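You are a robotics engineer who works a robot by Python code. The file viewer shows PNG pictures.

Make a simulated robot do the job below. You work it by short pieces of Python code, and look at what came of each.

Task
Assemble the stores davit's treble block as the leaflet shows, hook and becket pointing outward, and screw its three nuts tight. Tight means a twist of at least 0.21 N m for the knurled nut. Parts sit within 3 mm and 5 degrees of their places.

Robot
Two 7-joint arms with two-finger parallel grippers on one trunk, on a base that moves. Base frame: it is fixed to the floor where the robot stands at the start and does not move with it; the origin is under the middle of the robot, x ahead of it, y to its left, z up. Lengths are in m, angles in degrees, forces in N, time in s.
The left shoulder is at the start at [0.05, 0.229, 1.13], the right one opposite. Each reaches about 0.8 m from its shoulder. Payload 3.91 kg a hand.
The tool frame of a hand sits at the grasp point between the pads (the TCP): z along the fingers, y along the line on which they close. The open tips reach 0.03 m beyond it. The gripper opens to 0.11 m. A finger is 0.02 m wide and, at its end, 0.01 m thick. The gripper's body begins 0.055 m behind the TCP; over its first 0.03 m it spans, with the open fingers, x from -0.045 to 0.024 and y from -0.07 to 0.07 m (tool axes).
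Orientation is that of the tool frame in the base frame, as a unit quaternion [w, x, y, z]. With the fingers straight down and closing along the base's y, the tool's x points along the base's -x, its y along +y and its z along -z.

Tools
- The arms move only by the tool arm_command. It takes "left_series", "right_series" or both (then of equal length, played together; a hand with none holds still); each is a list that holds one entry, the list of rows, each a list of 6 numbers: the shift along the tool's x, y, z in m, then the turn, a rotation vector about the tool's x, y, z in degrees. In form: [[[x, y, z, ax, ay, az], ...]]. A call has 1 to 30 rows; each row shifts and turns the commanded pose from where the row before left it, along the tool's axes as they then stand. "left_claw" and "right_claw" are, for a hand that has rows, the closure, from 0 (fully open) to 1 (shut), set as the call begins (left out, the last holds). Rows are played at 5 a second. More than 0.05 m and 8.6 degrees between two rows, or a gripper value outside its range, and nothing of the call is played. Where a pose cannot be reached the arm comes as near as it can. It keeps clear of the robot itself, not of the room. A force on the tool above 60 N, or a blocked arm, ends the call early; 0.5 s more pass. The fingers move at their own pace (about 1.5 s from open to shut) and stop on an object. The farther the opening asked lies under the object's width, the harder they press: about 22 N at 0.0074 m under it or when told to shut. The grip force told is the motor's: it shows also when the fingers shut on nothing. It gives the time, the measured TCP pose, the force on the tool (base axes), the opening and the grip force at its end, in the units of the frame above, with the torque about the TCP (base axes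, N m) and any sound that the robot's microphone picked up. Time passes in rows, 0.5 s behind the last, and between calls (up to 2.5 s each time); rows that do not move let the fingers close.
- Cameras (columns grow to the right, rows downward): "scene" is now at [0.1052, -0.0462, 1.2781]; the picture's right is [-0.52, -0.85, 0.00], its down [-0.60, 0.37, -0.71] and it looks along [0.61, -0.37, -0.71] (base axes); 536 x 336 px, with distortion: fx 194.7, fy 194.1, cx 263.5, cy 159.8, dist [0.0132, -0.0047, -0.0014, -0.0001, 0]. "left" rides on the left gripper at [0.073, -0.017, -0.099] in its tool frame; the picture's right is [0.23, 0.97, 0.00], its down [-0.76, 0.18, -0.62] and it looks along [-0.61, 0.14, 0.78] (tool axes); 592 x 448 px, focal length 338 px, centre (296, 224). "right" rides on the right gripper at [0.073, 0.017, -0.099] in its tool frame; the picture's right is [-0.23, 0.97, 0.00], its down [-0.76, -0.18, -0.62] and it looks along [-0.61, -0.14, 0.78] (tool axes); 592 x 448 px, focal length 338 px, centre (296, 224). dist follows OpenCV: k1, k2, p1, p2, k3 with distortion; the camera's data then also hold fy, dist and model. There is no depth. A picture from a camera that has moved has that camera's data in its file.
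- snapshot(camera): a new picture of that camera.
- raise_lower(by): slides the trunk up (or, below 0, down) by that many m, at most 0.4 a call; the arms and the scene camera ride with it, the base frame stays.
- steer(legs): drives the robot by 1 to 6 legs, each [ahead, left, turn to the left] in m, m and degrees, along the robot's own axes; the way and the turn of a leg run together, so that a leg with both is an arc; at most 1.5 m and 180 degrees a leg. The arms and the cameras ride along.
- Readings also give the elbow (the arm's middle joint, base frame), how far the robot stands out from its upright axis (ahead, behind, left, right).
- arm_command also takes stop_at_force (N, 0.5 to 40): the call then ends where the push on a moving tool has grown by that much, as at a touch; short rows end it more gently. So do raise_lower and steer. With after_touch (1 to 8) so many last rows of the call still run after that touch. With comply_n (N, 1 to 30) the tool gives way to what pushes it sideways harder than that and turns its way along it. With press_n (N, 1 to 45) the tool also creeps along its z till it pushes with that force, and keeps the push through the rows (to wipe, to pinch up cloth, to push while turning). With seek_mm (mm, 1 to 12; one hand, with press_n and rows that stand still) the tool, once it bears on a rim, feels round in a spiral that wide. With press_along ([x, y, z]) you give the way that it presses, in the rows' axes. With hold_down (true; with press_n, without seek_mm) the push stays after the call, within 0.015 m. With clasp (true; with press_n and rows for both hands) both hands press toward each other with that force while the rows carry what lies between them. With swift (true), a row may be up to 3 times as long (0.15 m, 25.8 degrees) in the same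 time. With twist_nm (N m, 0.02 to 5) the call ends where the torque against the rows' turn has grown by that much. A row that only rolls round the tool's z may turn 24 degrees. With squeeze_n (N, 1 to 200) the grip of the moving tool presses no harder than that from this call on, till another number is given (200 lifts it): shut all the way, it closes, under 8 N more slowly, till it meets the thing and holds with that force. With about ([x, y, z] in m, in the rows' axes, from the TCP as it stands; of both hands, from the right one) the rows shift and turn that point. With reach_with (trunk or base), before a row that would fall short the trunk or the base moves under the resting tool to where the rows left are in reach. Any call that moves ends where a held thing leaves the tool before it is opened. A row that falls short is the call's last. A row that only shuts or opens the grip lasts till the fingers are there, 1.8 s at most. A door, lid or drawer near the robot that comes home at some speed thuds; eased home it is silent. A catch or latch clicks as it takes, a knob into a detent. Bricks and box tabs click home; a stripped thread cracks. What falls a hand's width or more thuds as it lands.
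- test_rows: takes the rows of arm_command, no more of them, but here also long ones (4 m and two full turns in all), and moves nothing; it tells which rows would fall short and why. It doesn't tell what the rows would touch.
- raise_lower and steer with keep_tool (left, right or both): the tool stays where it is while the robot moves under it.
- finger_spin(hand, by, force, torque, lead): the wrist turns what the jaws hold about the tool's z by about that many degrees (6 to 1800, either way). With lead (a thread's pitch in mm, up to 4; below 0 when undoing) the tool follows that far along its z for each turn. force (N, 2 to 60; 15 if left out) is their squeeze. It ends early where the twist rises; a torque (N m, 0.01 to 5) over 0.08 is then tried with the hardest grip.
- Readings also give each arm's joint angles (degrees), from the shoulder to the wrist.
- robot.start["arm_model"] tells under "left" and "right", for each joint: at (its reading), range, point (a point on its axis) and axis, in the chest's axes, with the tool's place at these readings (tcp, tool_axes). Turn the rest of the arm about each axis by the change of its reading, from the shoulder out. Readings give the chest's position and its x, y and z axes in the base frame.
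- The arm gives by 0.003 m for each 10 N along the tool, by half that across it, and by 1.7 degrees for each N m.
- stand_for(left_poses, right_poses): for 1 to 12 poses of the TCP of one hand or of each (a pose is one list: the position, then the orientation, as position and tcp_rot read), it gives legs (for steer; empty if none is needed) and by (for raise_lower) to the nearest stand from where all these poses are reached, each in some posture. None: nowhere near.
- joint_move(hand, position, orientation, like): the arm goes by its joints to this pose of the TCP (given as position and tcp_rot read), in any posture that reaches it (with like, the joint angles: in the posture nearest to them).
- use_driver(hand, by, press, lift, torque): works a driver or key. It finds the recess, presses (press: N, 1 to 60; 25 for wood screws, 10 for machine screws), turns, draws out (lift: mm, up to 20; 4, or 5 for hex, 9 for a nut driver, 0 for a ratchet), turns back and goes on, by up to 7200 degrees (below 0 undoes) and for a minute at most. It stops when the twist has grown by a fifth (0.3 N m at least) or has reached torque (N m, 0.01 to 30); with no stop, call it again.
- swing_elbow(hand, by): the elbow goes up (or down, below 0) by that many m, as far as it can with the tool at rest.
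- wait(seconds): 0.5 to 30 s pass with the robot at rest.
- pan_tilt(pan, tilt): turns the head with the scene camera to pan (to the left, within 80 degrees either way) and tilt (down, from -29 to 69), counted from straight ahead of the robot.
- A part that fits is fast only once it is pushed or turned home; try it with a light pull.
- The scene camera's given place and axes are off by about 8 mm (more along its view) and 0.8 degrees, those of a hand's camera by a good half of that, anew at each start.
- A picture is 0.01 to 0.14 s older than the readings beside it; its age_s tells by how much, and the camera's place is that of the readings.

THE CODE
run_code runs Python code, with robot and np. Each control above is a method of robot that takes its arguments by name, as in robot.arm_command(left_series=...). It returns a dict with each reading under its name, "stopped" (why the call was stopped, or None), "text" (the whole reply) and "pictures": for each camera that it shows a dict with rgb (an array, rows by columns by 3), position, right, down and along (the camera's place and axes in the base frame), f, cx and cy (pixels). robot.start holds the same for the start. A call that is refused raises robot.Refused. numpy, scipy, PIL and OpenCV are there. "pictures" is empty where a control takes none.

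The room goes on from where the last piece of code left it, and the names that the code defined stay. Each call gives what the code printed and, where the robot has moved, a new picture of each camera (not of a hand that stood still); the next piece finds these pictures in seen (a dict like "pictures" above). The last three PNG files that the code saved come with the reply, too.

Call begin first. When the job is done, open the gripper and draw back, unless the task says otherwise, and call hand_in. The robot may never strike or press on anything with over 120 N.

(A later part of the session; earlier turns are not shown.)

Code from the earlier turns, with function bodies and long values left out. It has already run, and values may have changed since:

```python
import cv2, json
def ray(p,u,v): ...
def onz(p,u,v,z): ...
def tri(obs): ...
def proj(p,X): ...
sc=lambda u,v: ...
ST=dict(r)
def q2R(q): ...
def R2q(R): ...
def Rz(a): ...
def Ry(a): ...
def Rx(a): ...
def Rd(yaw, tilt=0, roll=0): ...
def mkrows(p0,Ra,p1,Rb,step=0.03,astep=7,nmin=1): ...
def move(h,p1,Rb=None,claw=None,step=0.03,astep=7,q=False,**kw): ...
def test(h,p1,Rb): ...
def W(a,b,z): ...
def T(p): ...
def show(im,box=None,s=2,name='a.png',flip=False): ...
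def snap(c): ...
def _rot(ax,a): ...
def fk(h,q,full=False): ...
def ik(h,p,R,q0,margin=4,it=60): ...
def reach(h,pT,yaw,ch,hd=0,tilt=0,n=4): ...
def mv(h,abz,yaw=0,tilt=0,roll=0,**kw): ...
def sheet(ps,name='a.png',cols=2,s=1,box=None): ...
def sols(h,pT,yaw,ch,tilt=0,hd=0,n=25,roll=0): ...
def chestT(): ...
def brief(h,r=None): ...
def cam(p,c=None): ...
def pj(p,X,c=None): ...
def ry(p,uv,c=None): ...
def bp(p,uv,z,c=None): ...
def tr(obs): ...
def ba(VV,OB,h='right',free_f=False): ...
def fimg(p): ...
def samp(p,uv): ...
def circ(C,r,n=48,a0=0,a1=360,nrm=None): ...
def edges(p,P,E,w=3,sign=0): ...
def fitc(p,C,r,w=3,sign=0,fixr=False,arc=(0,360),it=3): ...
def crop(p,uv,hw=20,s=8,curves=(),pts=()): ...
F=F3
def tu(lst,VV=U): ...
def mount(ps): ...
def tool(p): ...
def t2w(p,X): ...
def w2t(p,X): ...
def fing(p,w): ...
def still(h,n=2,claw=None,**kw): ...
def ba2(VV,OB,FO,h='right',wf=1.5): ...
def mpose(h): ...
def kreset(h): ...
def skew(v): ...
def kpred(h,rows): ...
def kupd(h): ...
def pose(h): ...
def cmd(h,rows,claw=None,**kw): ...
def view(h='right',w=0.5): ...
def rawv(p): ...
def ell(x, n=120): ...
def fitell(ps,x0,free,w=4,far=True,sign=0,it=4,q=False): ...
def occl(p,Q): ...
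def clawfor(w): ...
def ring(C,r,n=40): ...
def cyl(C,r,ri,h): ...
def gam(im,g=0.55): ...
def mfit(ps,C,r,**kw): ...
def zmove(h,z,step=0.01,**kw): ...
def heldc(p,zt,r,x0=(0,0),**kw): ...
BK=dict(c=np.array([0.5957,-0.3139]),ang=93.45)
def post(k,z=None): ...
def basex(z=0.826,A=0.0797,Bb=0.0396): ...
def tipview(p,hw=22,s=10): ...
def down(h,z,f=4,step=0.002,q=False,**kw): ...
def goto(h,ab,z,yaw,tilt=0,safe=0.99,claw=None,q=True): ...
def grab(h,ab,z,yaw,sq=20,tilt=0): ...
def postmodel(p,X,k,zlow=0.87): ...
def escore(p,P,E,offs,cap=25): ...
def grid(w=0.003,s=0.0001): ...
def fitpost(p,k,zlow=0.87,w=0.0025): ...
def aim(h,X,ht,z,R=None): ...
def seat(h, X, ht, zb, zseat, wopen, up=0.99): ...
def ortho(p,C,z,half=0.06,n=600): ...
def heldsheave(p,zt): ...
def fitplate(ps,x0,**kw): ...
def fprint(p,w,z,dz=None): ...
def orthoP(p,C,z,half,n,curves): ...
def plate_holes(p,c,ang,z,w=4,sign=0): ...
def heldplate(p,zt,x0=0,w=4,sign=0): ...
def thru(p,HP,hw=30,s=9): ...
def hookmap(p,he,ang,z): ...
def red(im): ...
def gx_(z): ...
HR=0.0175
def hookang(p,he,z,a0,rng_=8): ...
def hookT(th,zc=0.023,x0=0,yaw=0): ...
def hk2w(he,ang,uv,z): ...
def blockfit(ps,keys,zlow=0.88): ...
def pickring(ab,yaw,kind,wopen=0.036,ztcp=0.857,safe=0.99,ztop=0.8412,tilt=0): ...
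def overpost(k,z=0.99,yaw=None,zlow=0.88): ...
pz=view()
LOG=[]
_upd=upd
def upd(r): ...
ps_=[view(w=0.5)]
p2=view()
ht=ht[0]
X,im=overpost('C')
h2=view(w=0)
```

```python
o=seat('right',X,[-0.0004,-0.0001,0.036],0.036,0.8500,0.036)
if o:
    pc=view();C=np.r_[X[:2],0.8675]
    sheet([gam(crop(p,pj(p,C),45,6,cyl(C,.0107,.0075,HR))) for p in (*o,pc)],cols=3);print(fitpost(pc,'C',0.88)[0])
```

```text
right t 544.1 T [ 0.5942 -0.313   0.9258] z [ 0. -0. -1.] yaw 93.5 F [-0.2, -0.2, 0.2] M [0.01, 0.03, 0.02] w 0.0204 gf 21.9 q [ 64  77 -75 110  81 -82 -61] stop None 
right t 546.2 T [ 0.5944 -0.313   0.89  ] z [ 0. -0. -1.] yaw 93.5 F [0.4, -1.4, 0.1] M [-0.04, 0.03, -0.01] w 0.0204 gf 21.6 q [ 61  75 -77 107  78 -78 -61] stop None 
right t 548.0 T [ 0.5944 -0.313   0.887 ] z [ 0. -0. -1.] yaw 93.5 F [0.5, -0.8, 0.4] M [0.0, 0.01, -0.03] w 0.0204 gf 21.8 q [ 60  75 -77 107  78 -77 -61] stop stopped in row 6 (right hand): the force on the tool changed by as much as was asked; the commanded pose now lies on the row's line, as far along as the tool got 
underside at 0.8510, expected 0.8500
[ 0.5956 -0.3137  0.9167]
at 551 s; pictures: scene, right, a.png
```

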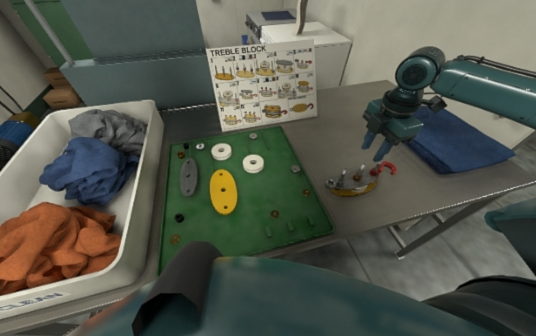

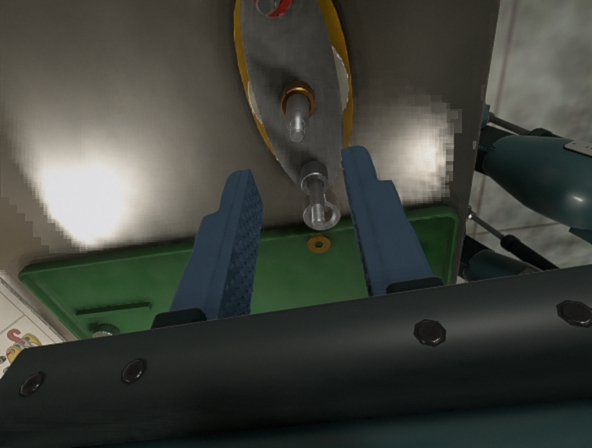

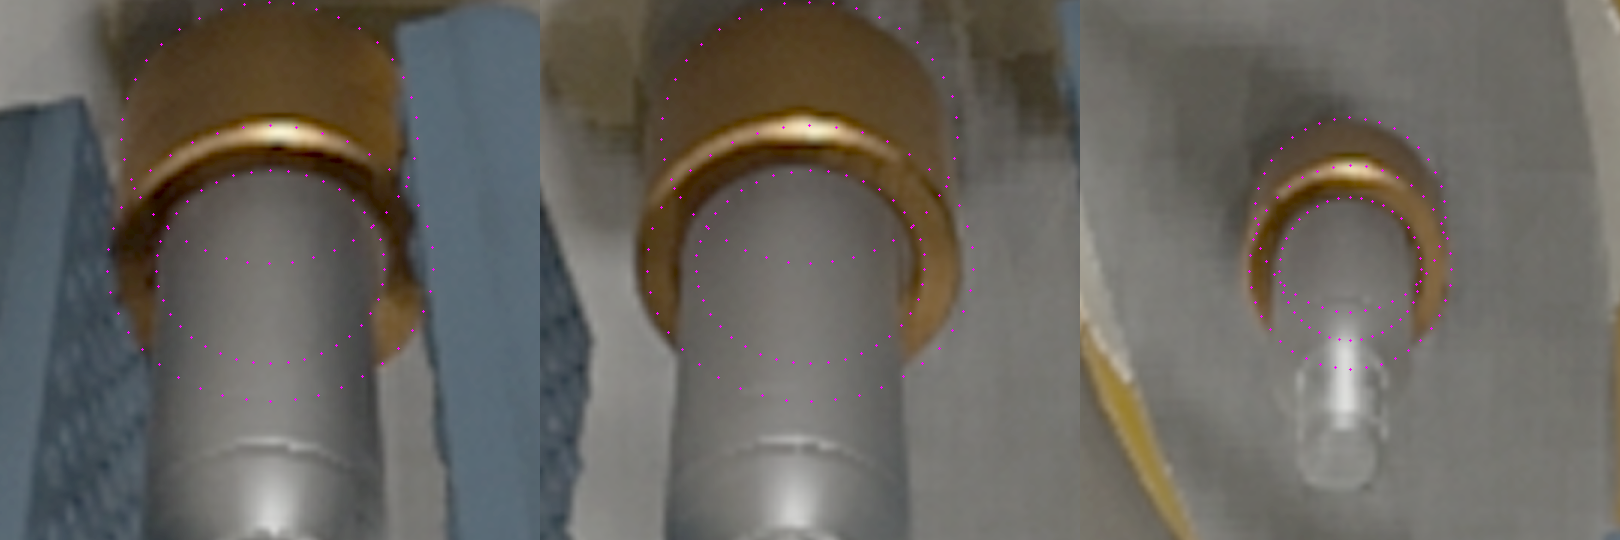

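```python
def lift(h,z=0.91):
    w0=ST[h+'_grip_width'];still(h,1)
    cmd(h,[[0,0,-0.001,0,0,0]]*4+[[0,0,-0.002,0,0,0]]*3+[[0]*6])
    if ST[h+'_grip_width']<w0-0.002: brief(h);print('LOST');return False
    zmove(h,z,step=0.006,q=True)
    if ST[h+'_grip_width']<w0-0.002: brief(h);print('LOST');return False
    return True
def picksheave(ab,yaw,tilt=0):
    C=np.array([*ab,0.8398]);goto('right',C[:2],0.90,yaw,claw=clawfor(0.086));pb=view()
    o=fitc(pb,C,.0113,4,1);x=fitell([pb],[*o[0],0,.0346,.0346,0,0],[0,1],w=3);print(o)
    c=(o[0][:2]+x[:2])/2
    if not grab('right',c,0.8555,yaw) : return None
    zt=pose('right')[0][2]-0.8395
    if not lift('right'): return None
    p2=view();return heldsheave(p2,zt)
o=picksheave((0.7514,-0.0237),20)
if o:
    ht,im1=o;goto('right',post('C')[:2],0.99,BK['ang'])
    aim('right',post('C'),ht,0.955);r=down('right',0.925,step=0.004);h3=view();X3,im3=fitpost(h3,'C',0.90);print(X3,w2t(h3,X3),heldc(h3,ht[2],.0113,sign=1))
    sheet([cv2.resize(im1,(440,440)),im3],s=1.4)
```

```text
ell [ 0.7512 -0.0244  0.8398] ang 0.00 A,B [0.0346 0.0346] tilt [0. 0.] n 76 med 0.10
(array([ 0.751 , -0.0244,  0.8398]), np.float64(0.011229707211248875), 1.0)
right t 559.2 T [ 0.7512 -0.0247  0.8555] z [ 0. -0. -1.] yaw 20.0 F [0.5, -0.2, 0.8] M [0.0, -0.02, 0.01] w 0.0675 gf 21.8 q [ 67  16 -78  64  68 -85  26] stop None 
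outer [ 0.0003 -0.0001  0.016 ] hole (array([0.0003, 0.    , 0.016 ]), np.float64(0.011184704117802246), 1.0)
right t 570.3 T [ 0.5956 -0.3131  0.9248] z [ 0.    -0.001 -1.   ] yaw 93.5 F [-0.5, -0.1, -0.8] M [0.03, 0.04, -0.01] w 0.0675 gf 21.3 q [ 60  76 -71 109  81 -83 -61] stop None 
[ 0.5953 -0.3135  0.9167] [0.0004 0.0003 0.0081] (array([0.0005, 0.    , 0.016 ]), np.float64(0.011243476113806983), 0.890625)
at 571 s; pictures: scene, right, a.png
```

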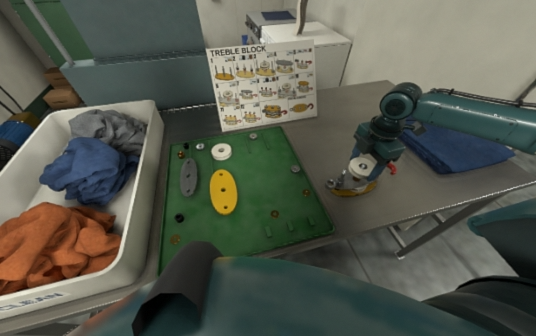

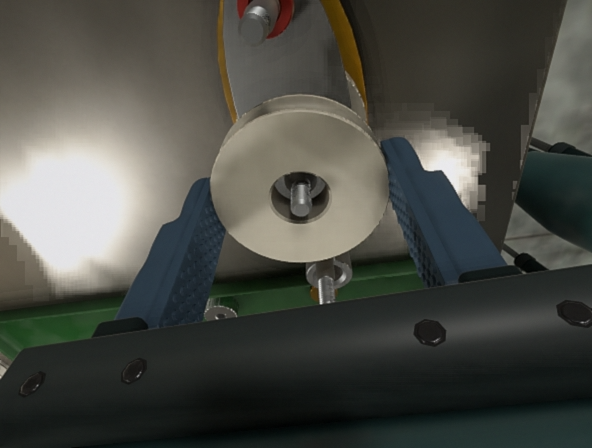

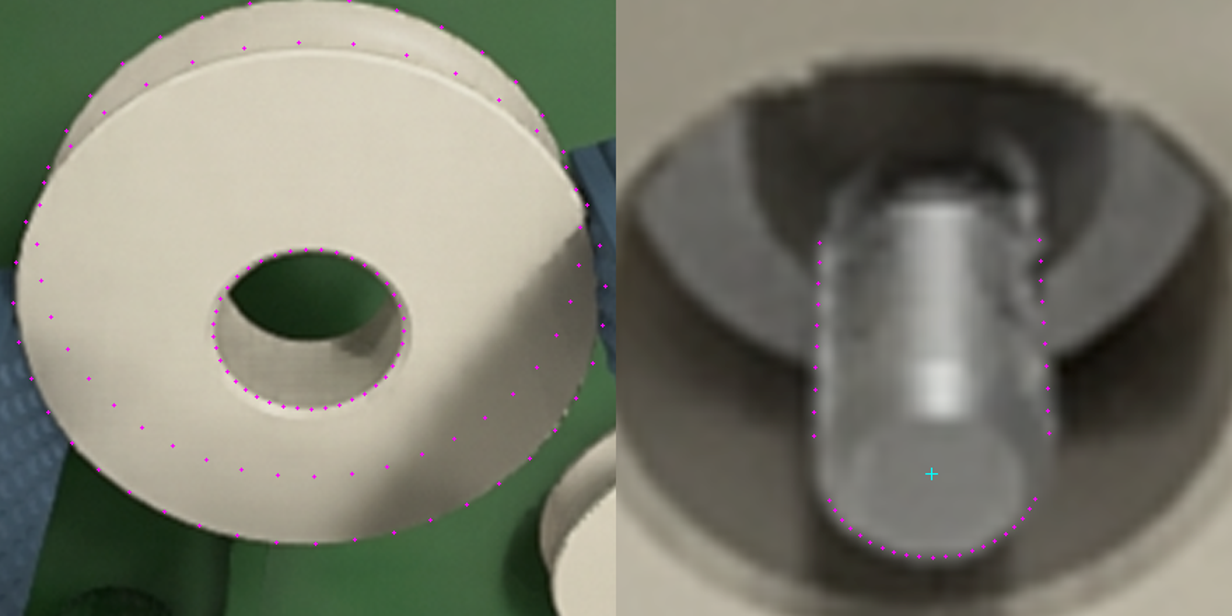

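```python
cmd('right',[[0.0004,0.0003,0,0,0,0]]);zb=0.0318
r=down('right',0.8675+zb+0.004,step=0.004)
if not r['stopped']: r=down('right',0.850+zb-0.004,f=3,step=0.001)
z=pose('right')[0][2]-zb;print('underside',z);h5=view(w=0)
if abs(z-0.850)<0.003:
    still('right',2,clawfor(0.086));h6=view(w=0);zmove('right',0.99,step=0.015,q=True)
    sheet([gam(crop(p,(300,185),70,5)) for p in (h5,h6)])
```

```text
right t 572.8 T [ 0.5953 -0.3136  0.9032] z [ 0.001 -0.001 -1.   ] yaw 93.5 F [-0.2, 0.4, -0.5] M [0.02, -0.01, 0.03] w 0.0675 gf 21.6 q [ 62  76 -76 108  79 -79 -61] stop None 
right t 578.0 T [ 0.5953 -0.3136  0.8847] z [ 0.001 -0.001 -1.   ] yaw 93.5 F [-0.3, -0.7, 0.6] M [-0.04, 0.02, 0.0] w 0.0675 gf 22.0 q [ 59  75 -76 106  78 -77 -61] stop stopped in row 24 (right hand): the force on the tool changed by as much as was asked; the commanded pose now lies on the row's line, as far along as the tool got 
underside 0.8529
at 581 s; pictures: scene, right, a.png
```

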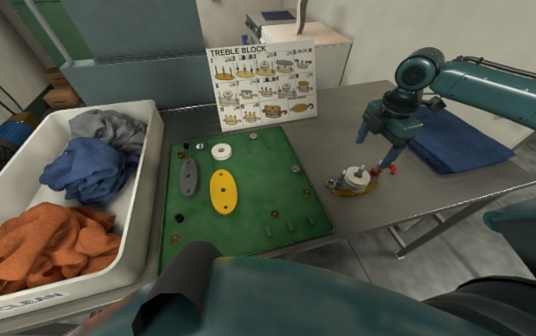

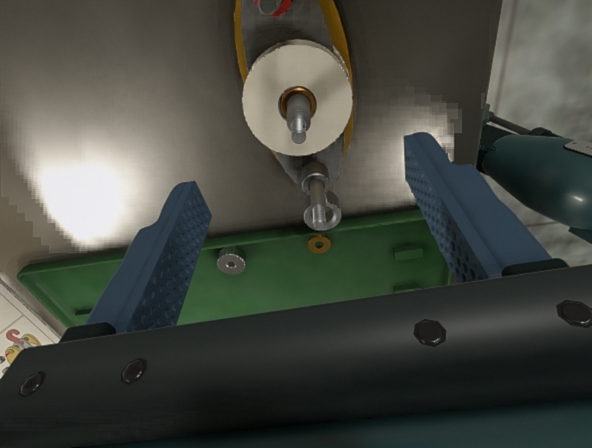

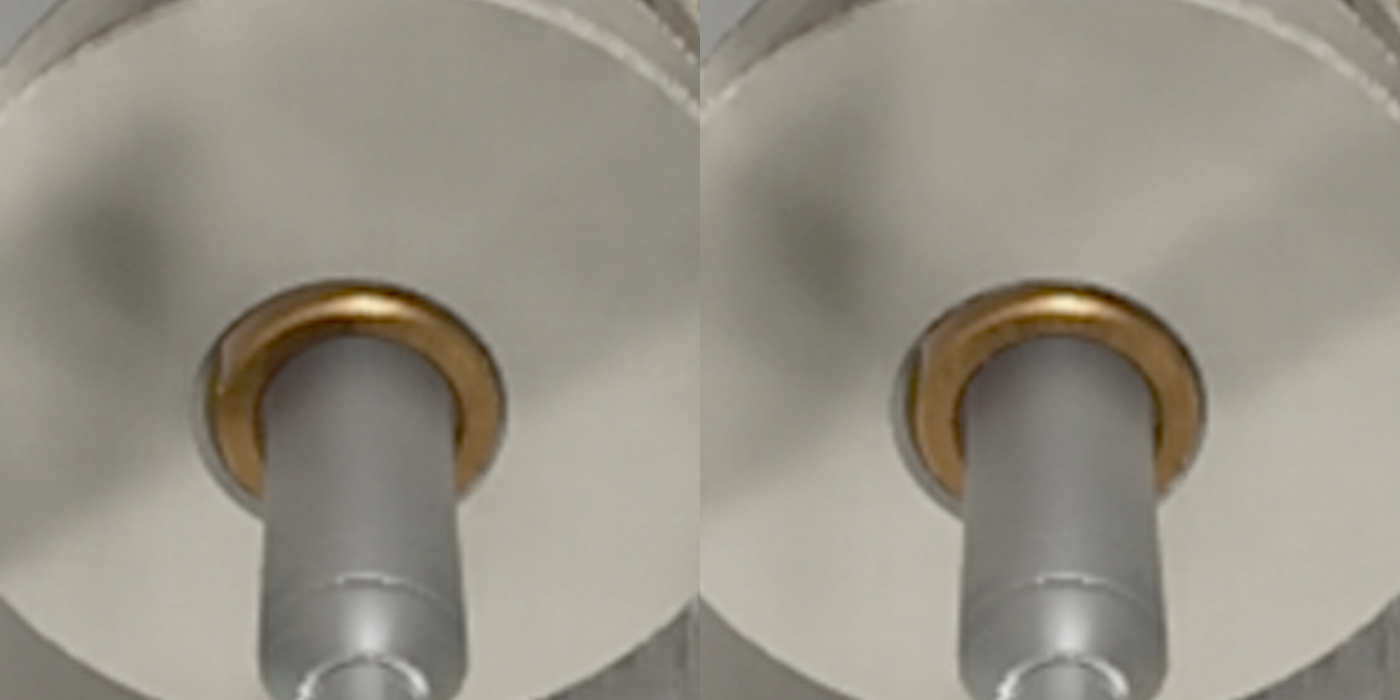

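```python
kreset('left')
r=upd(robot.pan_tilt(pan=55,tilt=30));sl=snap('scene')
mv('left',(0.44,0.25,1.2),0,-25);l1=view('left')
mv('left',(0.42,0.48,1.2),0,-25);l2=view('left')
sheet([l1,l2],s=1.5);show(sl,s=2,name='b.png')
```

```text
left t 584.2 T [0.439  0.25   1.1997] z [-0.423  0.003 -0.906] yaw -0.1 F [-0.5, 0.0, -0.4] M [0.01, 0.0, 0.01] w 0.1101 gf 0.2 q [ 144   48 -113  122  -28   99 -112] stop None 
left t 586.2 T [0.4294 0.3864 1.1985] z [-0.421 -0.004 -0.907] yaw 0.2 F [0.9, 0.0, -0.3] M [0.01, 0.02, 0.03] w 0.1101 gf 0.1 q [ 169   68 -142  123  -38  115 -130] stop None ['left hand out of reach, approached as far as the arm can: row 5 (row 5: joint 1, 6 at its end (1 is at the shoulder); short by 0.008 m and 0.0 degrees)']
at 587 s; pictures: scene, left, a.png, b.png
```

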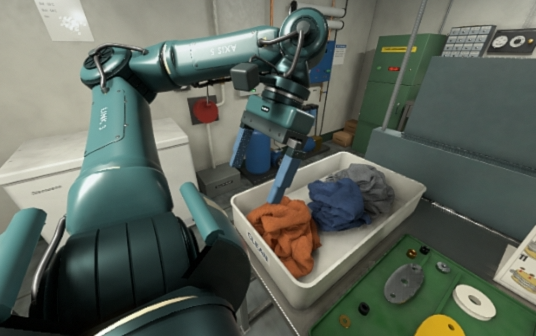

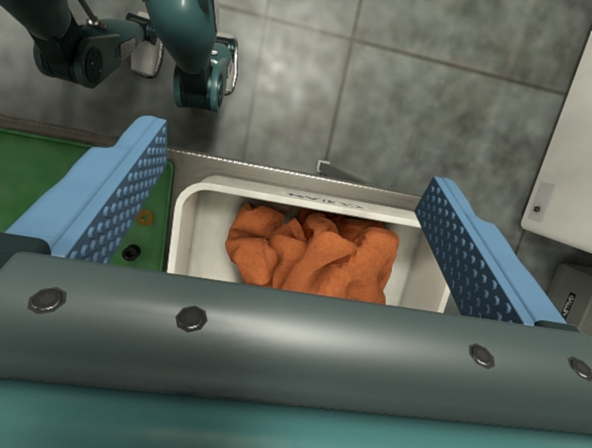

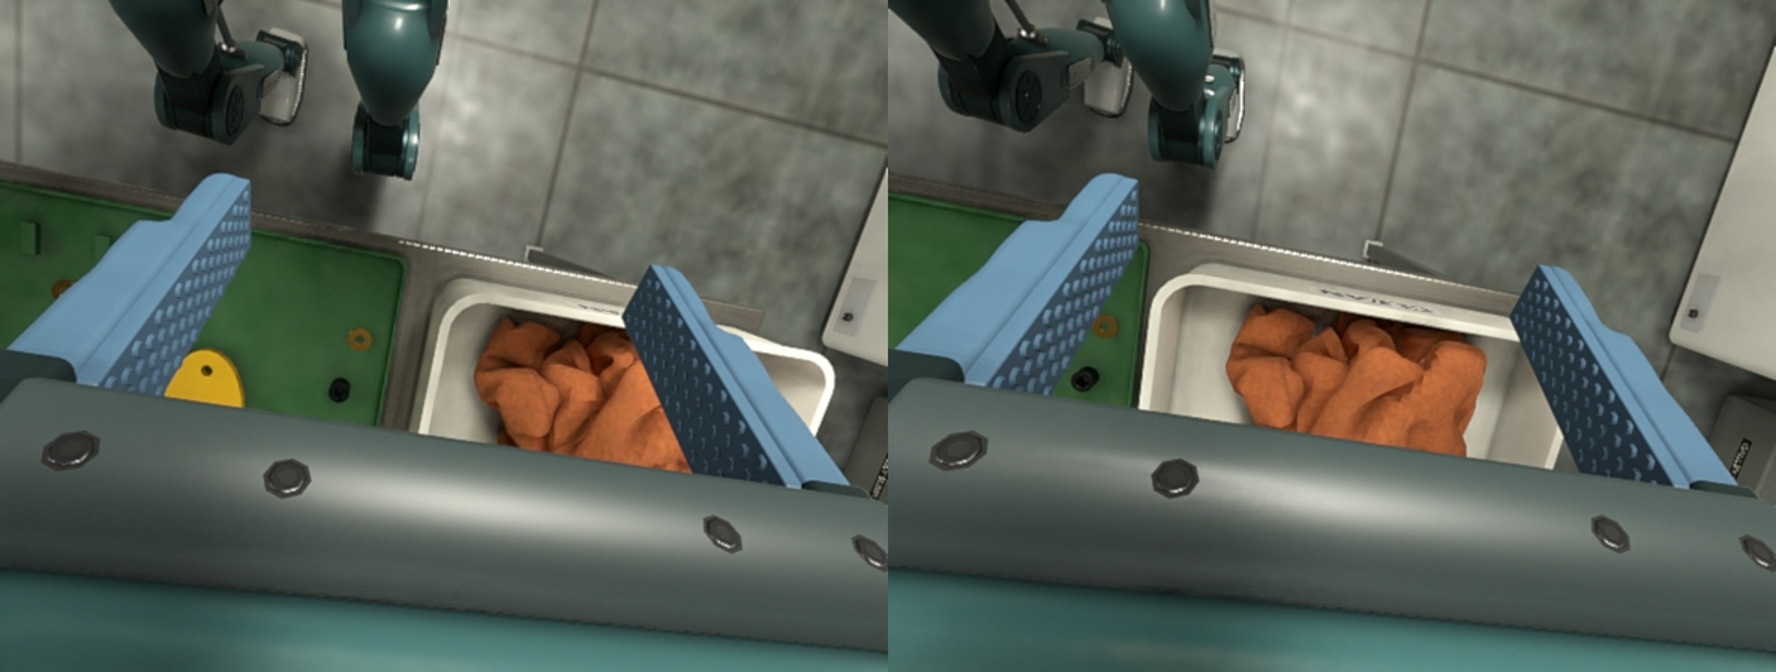

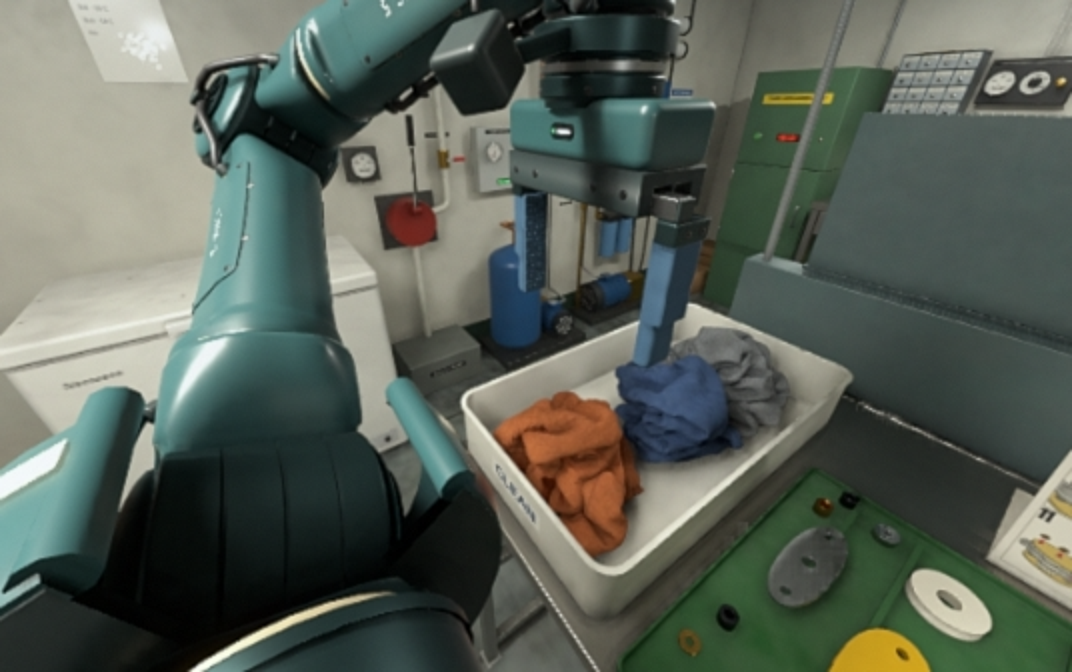

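```python
print('leg foot',bp(l1,(355,168),0),bp(l2,(323,165),0),'freezer',bp(l1,(549,222),0),bp(l2,(522,229),0))
print('knee L',tr([(l1,(274,119)),(l2,(219,111))]),'knee R',tr([(l1,(152,95)),(l2,(90,87))]))
S0=robot.start['pictures']
for z in (0.15,0.2,0.25,0.3,0.35,0.4):
    print(z,'scene',T(onz(S0['scene'],180,247,z))[:2],T(onz(S0['scene'],330,218,z))[:2],'left',T(onz(S0['left'],300,137,z))[:2],T(onz(S0['left'],345,157,z))[:2],'right',T(onz(S0['right'],510,126,z))[:2])
show(gam(S0['left']['rgb'],.7),s=2);show(gam(S0['scene']['rgb'],.7),(0,170,420,336),3,'b.png')
```

```text
leg foot [0.4527 0.6165 0.    ] [0.4516 0.6165 0.    ] freezer [0.5075 1.5276 0.    ] [0.5413 1.535  0.    ]
knee L (array([0.3638, 0.2561, 0.4577]), array([1.4, 1.4])) knee R (array([ 0.3741, -0.0232,  0.4787]), array([0.3, 0.3]))
0.15 scene [0.6347 0.3642] [ 0.6273 -0.5439] left [0.6582 0.3609] [0.6355 0.5336] right [0.6555 0.5454]
0.2 scene [0.6117 0.3477] [ 0.6046 -0.5201] left [0.6397 0.3484] [0.6181 0.5129] right [0.6386 0.5105]
0.25 scene [0.5886 0.3312] [ 0.5819 -0.4964] left [0.6213 0.3358] [0.6007 0.4923] right [0.6217 0.4756]
0.3 scene [0.5656 0.3147] [ 0.5591 -0.4727] left [0.6028 0.3232] [0.5833 0.4717] right [0.6048 0.4407]
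0.35 scene [0.5425 0.2982] [ 0.5364 -0.4489] left [0.5844 0.3107] [0.5659 0.451 ] right [0.5879 0.4057]
0.4 scene [0.5195 0.2816] [ 0.5137 -0.4252] left [0.5659 0.2981] [0.5485 0.4304] right [0.5711 0.3708]
at 587 s; pictures: a.png, b.png
```

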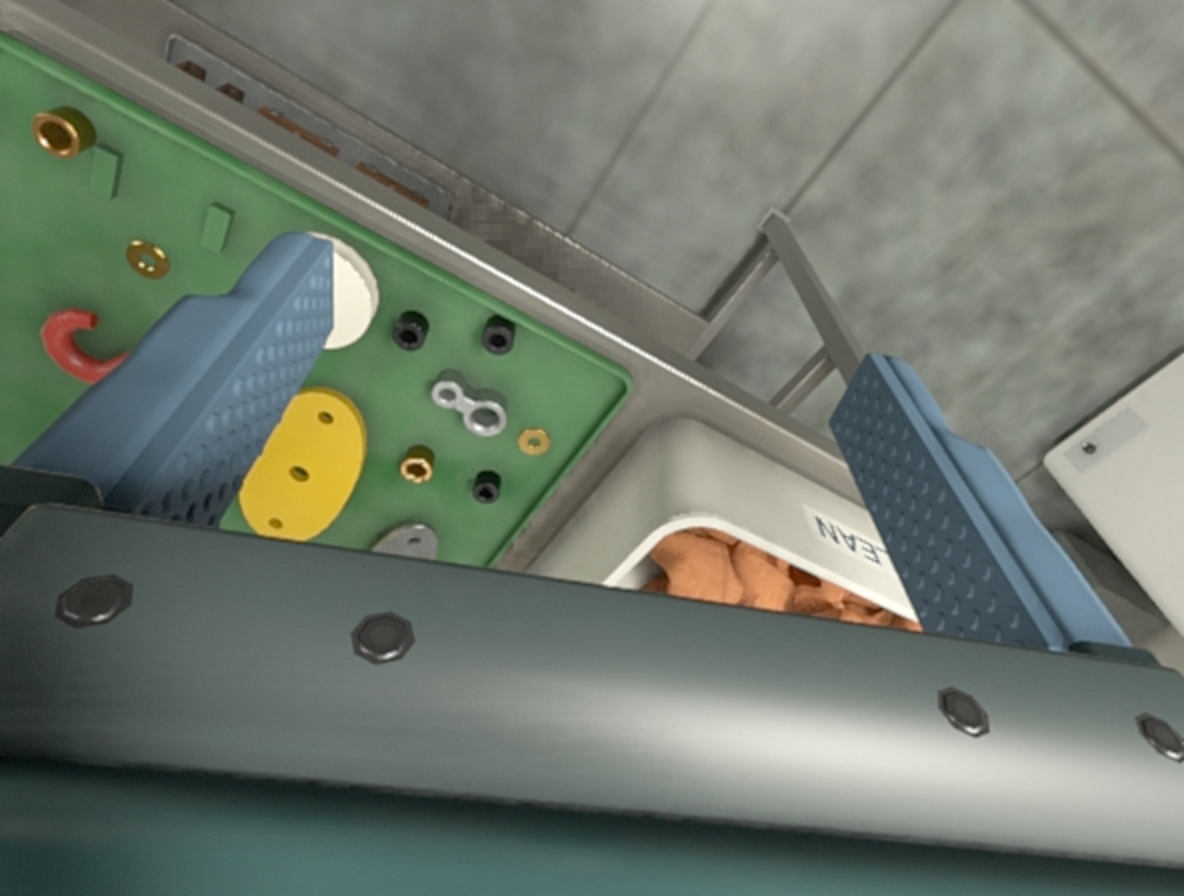

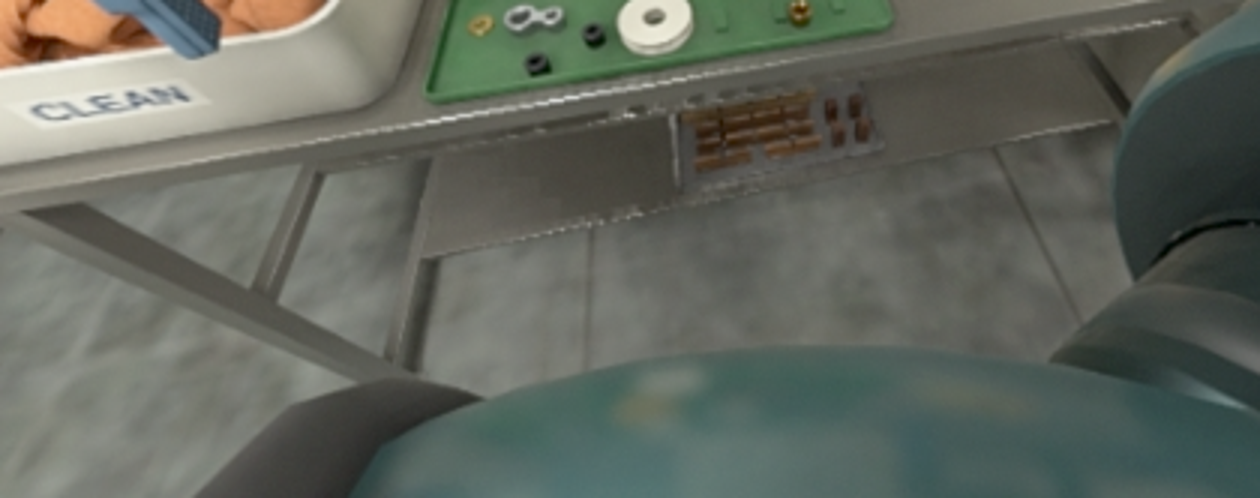

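```python
mv('left',(0.46,0.30,1.24),0,0)
zmove('right',1.02,q=True)
def drive(da,db):
    r=upd(robot.steer(legs=[[da,db,0]]));upd(robot.wait(seconds=1));kreset('right');kreset('left');print(r['stopped'],r['clock'],'chest',chestT(),ST['robot x, y, heading']);return r
drive(0,0.2);drive(0.06,0)
r=upd(robot.pan_tilt(pan=-28,tilt=48))
```

```text
left t 588.0 T [0.4586 0.2988 1.2401] z [ 0.002  0.003 -1.   ] yaw -0.1 F [-0.8, 0.7, 0.0] M [0.03, 0.01, 0.01] w 0.1101 gf 0.0 q [ 155   59 -109  125  -42  103 -114] stop None 
None 591.6 chest [0.1986 0.2701 1.1911] [0.2799, 0.1868, -19.3]
None 593.9 chest [0.2575 0.2711 1.1925] [0.3299, 0.1705, -19.5]
at 597 s; pictures: scene, right, left
```

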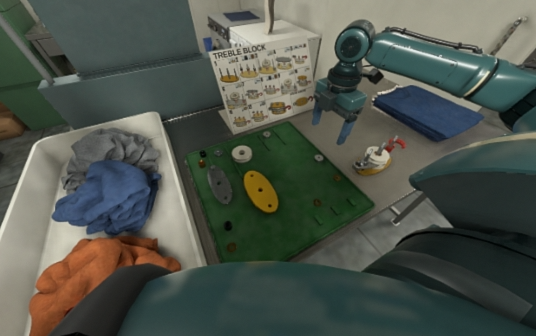

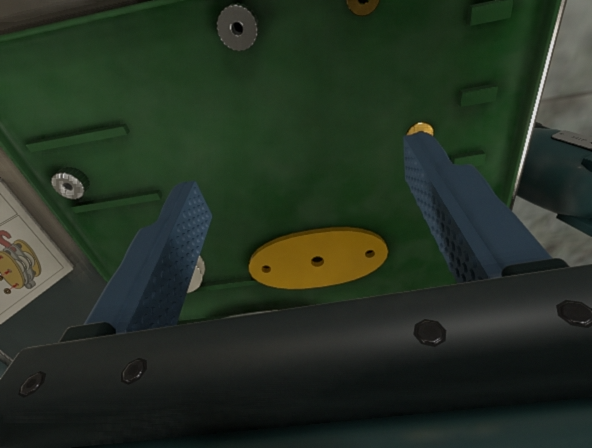

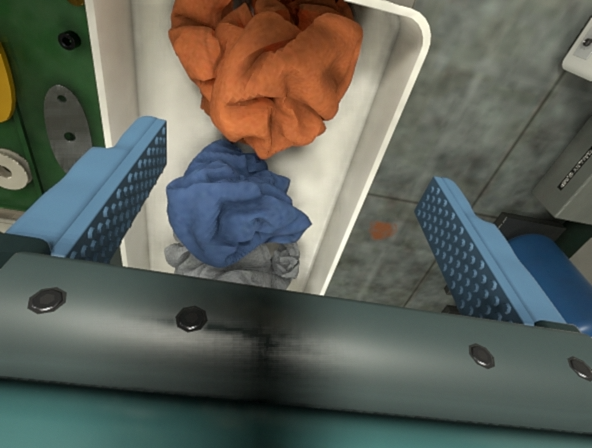

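```python
G2=[]
for ab,z,yaw in (((0.75,0.16),0.97,90),((0.80,0.15),0.96,55),((0.72,0.185),0.97,0),((0.78,0.19),0.99,-70)):
    goto('right',ab,z,yaw,safe=0.97,claw=0,q=False);G2.append(view())
sheet(G2,s=1.4)
```

```text
right t 598.9 T [0.7507 0.1609 0.97  ] z [ 0.001 -0.001 -1.   ] yaw 90.0 F [0.0, 0.4, 0.4] M [0.02, 0.0, 0.03] w 0.1096 gf 0.0 q [ 74  28 -73  90  75 -99 -30] stop None 
right t 601.3 T [0.8001 0.1497 0.9602] z [-0.001  0.001 -1.   ] yaw 55.0 F [0.7, -0.6, -0.5] M [0.02, 0.02, -0.01] w 0.1096 gf 0.0 q [ 74  24 -72  76  73 -97  -6] stop None 
right t 604.3 T [0.7197 0.1847 0.9698] z [ 0.  0. -1.] yaw 0.1 F [0.6, 0.0, -0.3] M [0.01, 0.01, -0.03] w 0.1096 gf 0.1 q [  71   26  -71   97   74 -102   66] stop None 
right t 606.9 T [0.78   0.1901 0.9901] z [-0.001 -0.    -1.   ] yaw -70.0 F [-0.2, -0.6, 0.4] M [0.03, -0.02, 0.01] w 0.1096 gf 0.1 q [  75   19  -69   79   73 -103  126] stop None
at 607 s; pictures: scene, right, a.png
```

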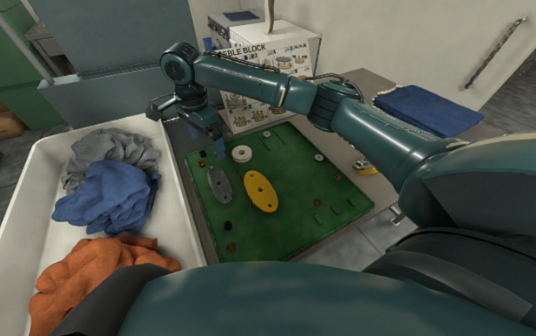

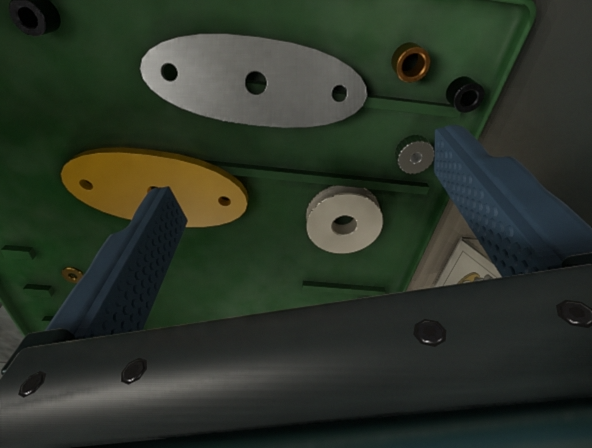

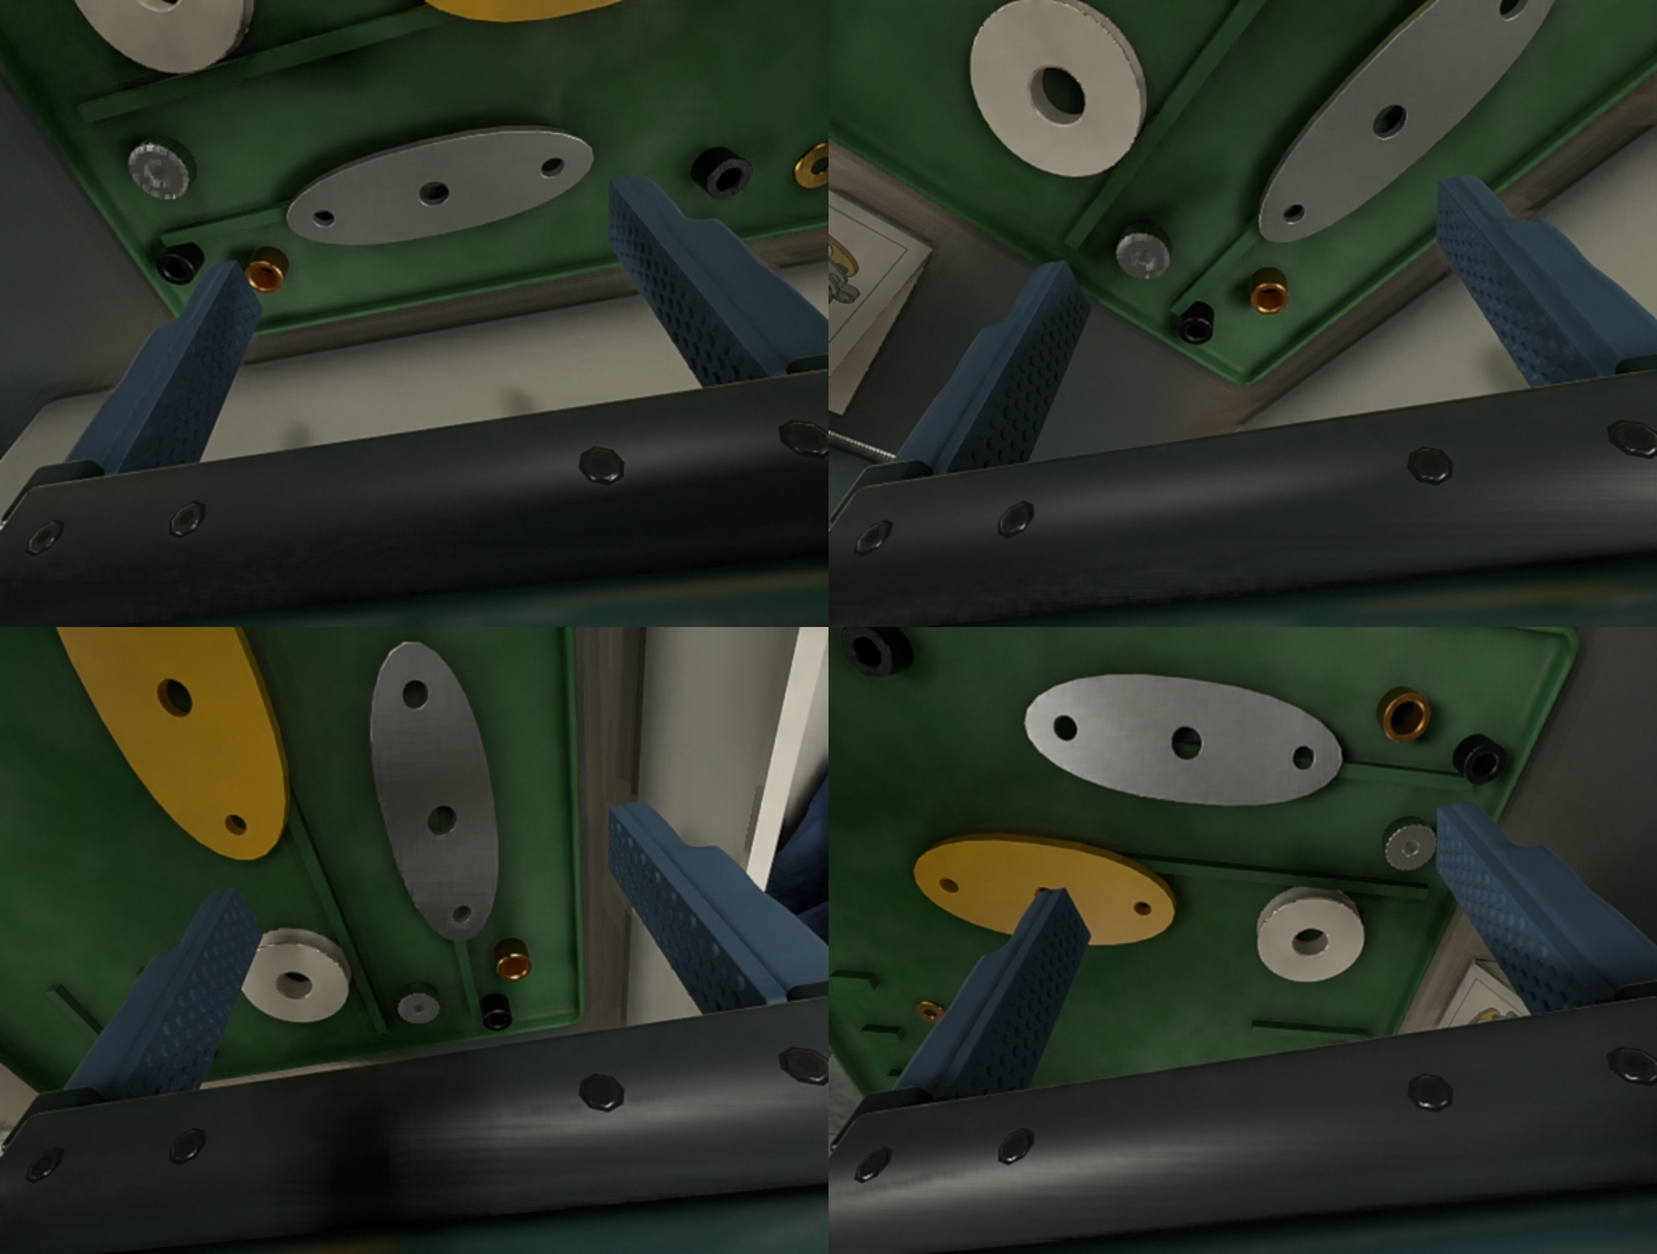

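```python
def tg(lst): return tr([(G2[i],((u/1.4)%592,(v/1.4)%448)) for i,u,v in lst])
for k,l in dict(g2N=[(0,552,167),(2,415,694),(3,1065,727)],g2C=[(0,433,193),(1,1389,121),(2,442,820),(3,1186,742)],g2F=[(0,323,218),(1,1293,213),(2,461,913),(3,1303,757)],bu3=[(0,265,276),(1,1269,297),(2,513,966),(3,1406,718)],sp4=[(0,176,270),(1,1195,330),(2,496,1019),(3,1482,763)],n3=[(0,157,172),(1,1142,258),(2,418,1009),(3,1410,849)],sh3=[(1,1057,96),(2,294,985),(3,1309,942)],sp3=[(0,729,178),(3,866,651)]).items():
    F[k],e=tg(l);print(k,F[k],e)
d=F['g2F']-F['g2N'];xg2=fitell(G2,[*F['g2C'],np.arctan2(d[1],d[0]),0.0793,0.0293,np.radians(-10),0],[0,1,2,3,6,7],w=6,it=6)
xg2b=fitell(G2,xg2,range(8),w=3)
sheet([gam(crop(p,pj(p,xg2[:3]),125,2.8,[ell(xg2)[0]]),.7) for p in G2])
for z in (0.90,0.92,0.94,0.96): print(z,bp(G2[2],(800/1.4,640/1.4-448),z),bp(G2[2],(748/1.4,870/1.4-448),z),bp(l2,(166,265),z),bp(l1,(281,275),z))
```

```text
g2N [0.6898 0.1901 0.8342] [0.3 0.4 0.7]
g2C [0.7498 0.1904 0.8336] [0.2 0.6 0.3 1. ]
g2F [0.8094 0.1905 0.8338] [0.3 0.8 0.3 0.8]
bu3 [0.8535 0.2158 0.8378] [0.6 0.6 0.1 0.1]
sp4 [0.8992 0.1999 0.8386] [0.8 1.1 0.5 1. ]
n3 [0.8805 0.1483 0.8359] [0.3 1.2 0.4 0.9]
sh3 [0.8365 0.0763 0.8396] [1.2 0.4 1.5]
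sp3 [0.6062 0.2131 0.8382] [0.3 0.3]
ell [0.7494 0.1907 0.835 ] ang 0.38 A,B [0.0793 0.0293] tilt [-18.3798  -0.2633] n 314 med 0.25
ell [0.7493 0.1906 0.8348] ang 0.38 A,B [0.0795 0.0293] tilt [-17.8238  -0.2714] n 315 med 0.27
0.9 [0.6895 0.305  0.9   ] [0.7675 0.3054 0.9   ] [0.5824 0.2785 0.9   ] [0.5838 0.291  0.9   ]
0.92 [0.6845 0.292  0.92  ] [0.7529 0.2924 0.92  ] [0.5738 0.2828 0.92  ] [0.5757 0.2883 0.92  ]
0.94 [0.6795 0.2791 0.94  ] [0.7383 0.2794 0.94  ] [0.5653 0.2871 0.94  ] [0.5677 0.2855 0.94  ]
0.96 [0.6745 0.2662 0.96  ] [0.7237 0.2664 0.96  ] [0.5568 0.2914 0.96  ] [0.5596 0.2827 0.96  ]
at 607 s; pictures: a.png
```

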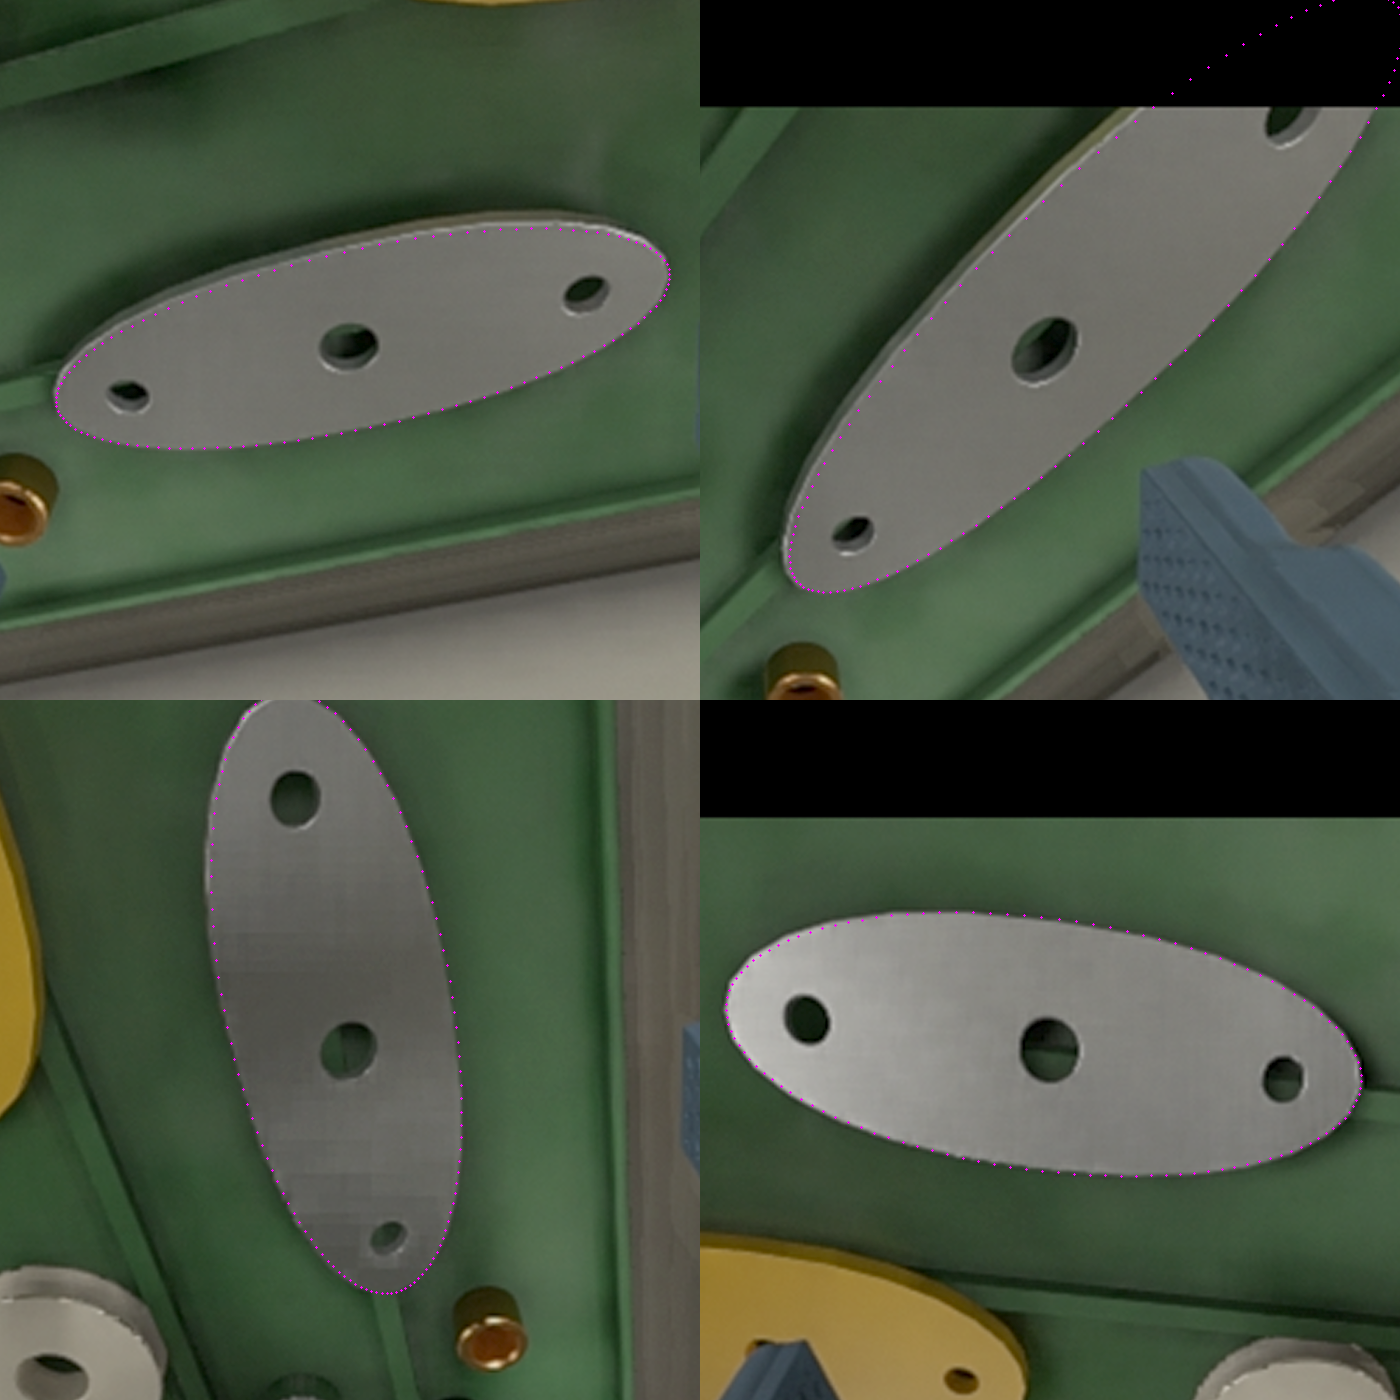

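```python
sheet([ortho(p,[0.84,0.19],0.830,0.085,680) for p in G2])
print([np.round(cam(p)[0],3) for p in G2])
```

```text
[array([0.735, 0.09 , 1.063]), array([0.747, 0.1  , 1.053]), array([0.649, 0.2  , 1.063]), array([0.77 , 0.262, 1.083])]
at 607 s; pictures: a.png
```

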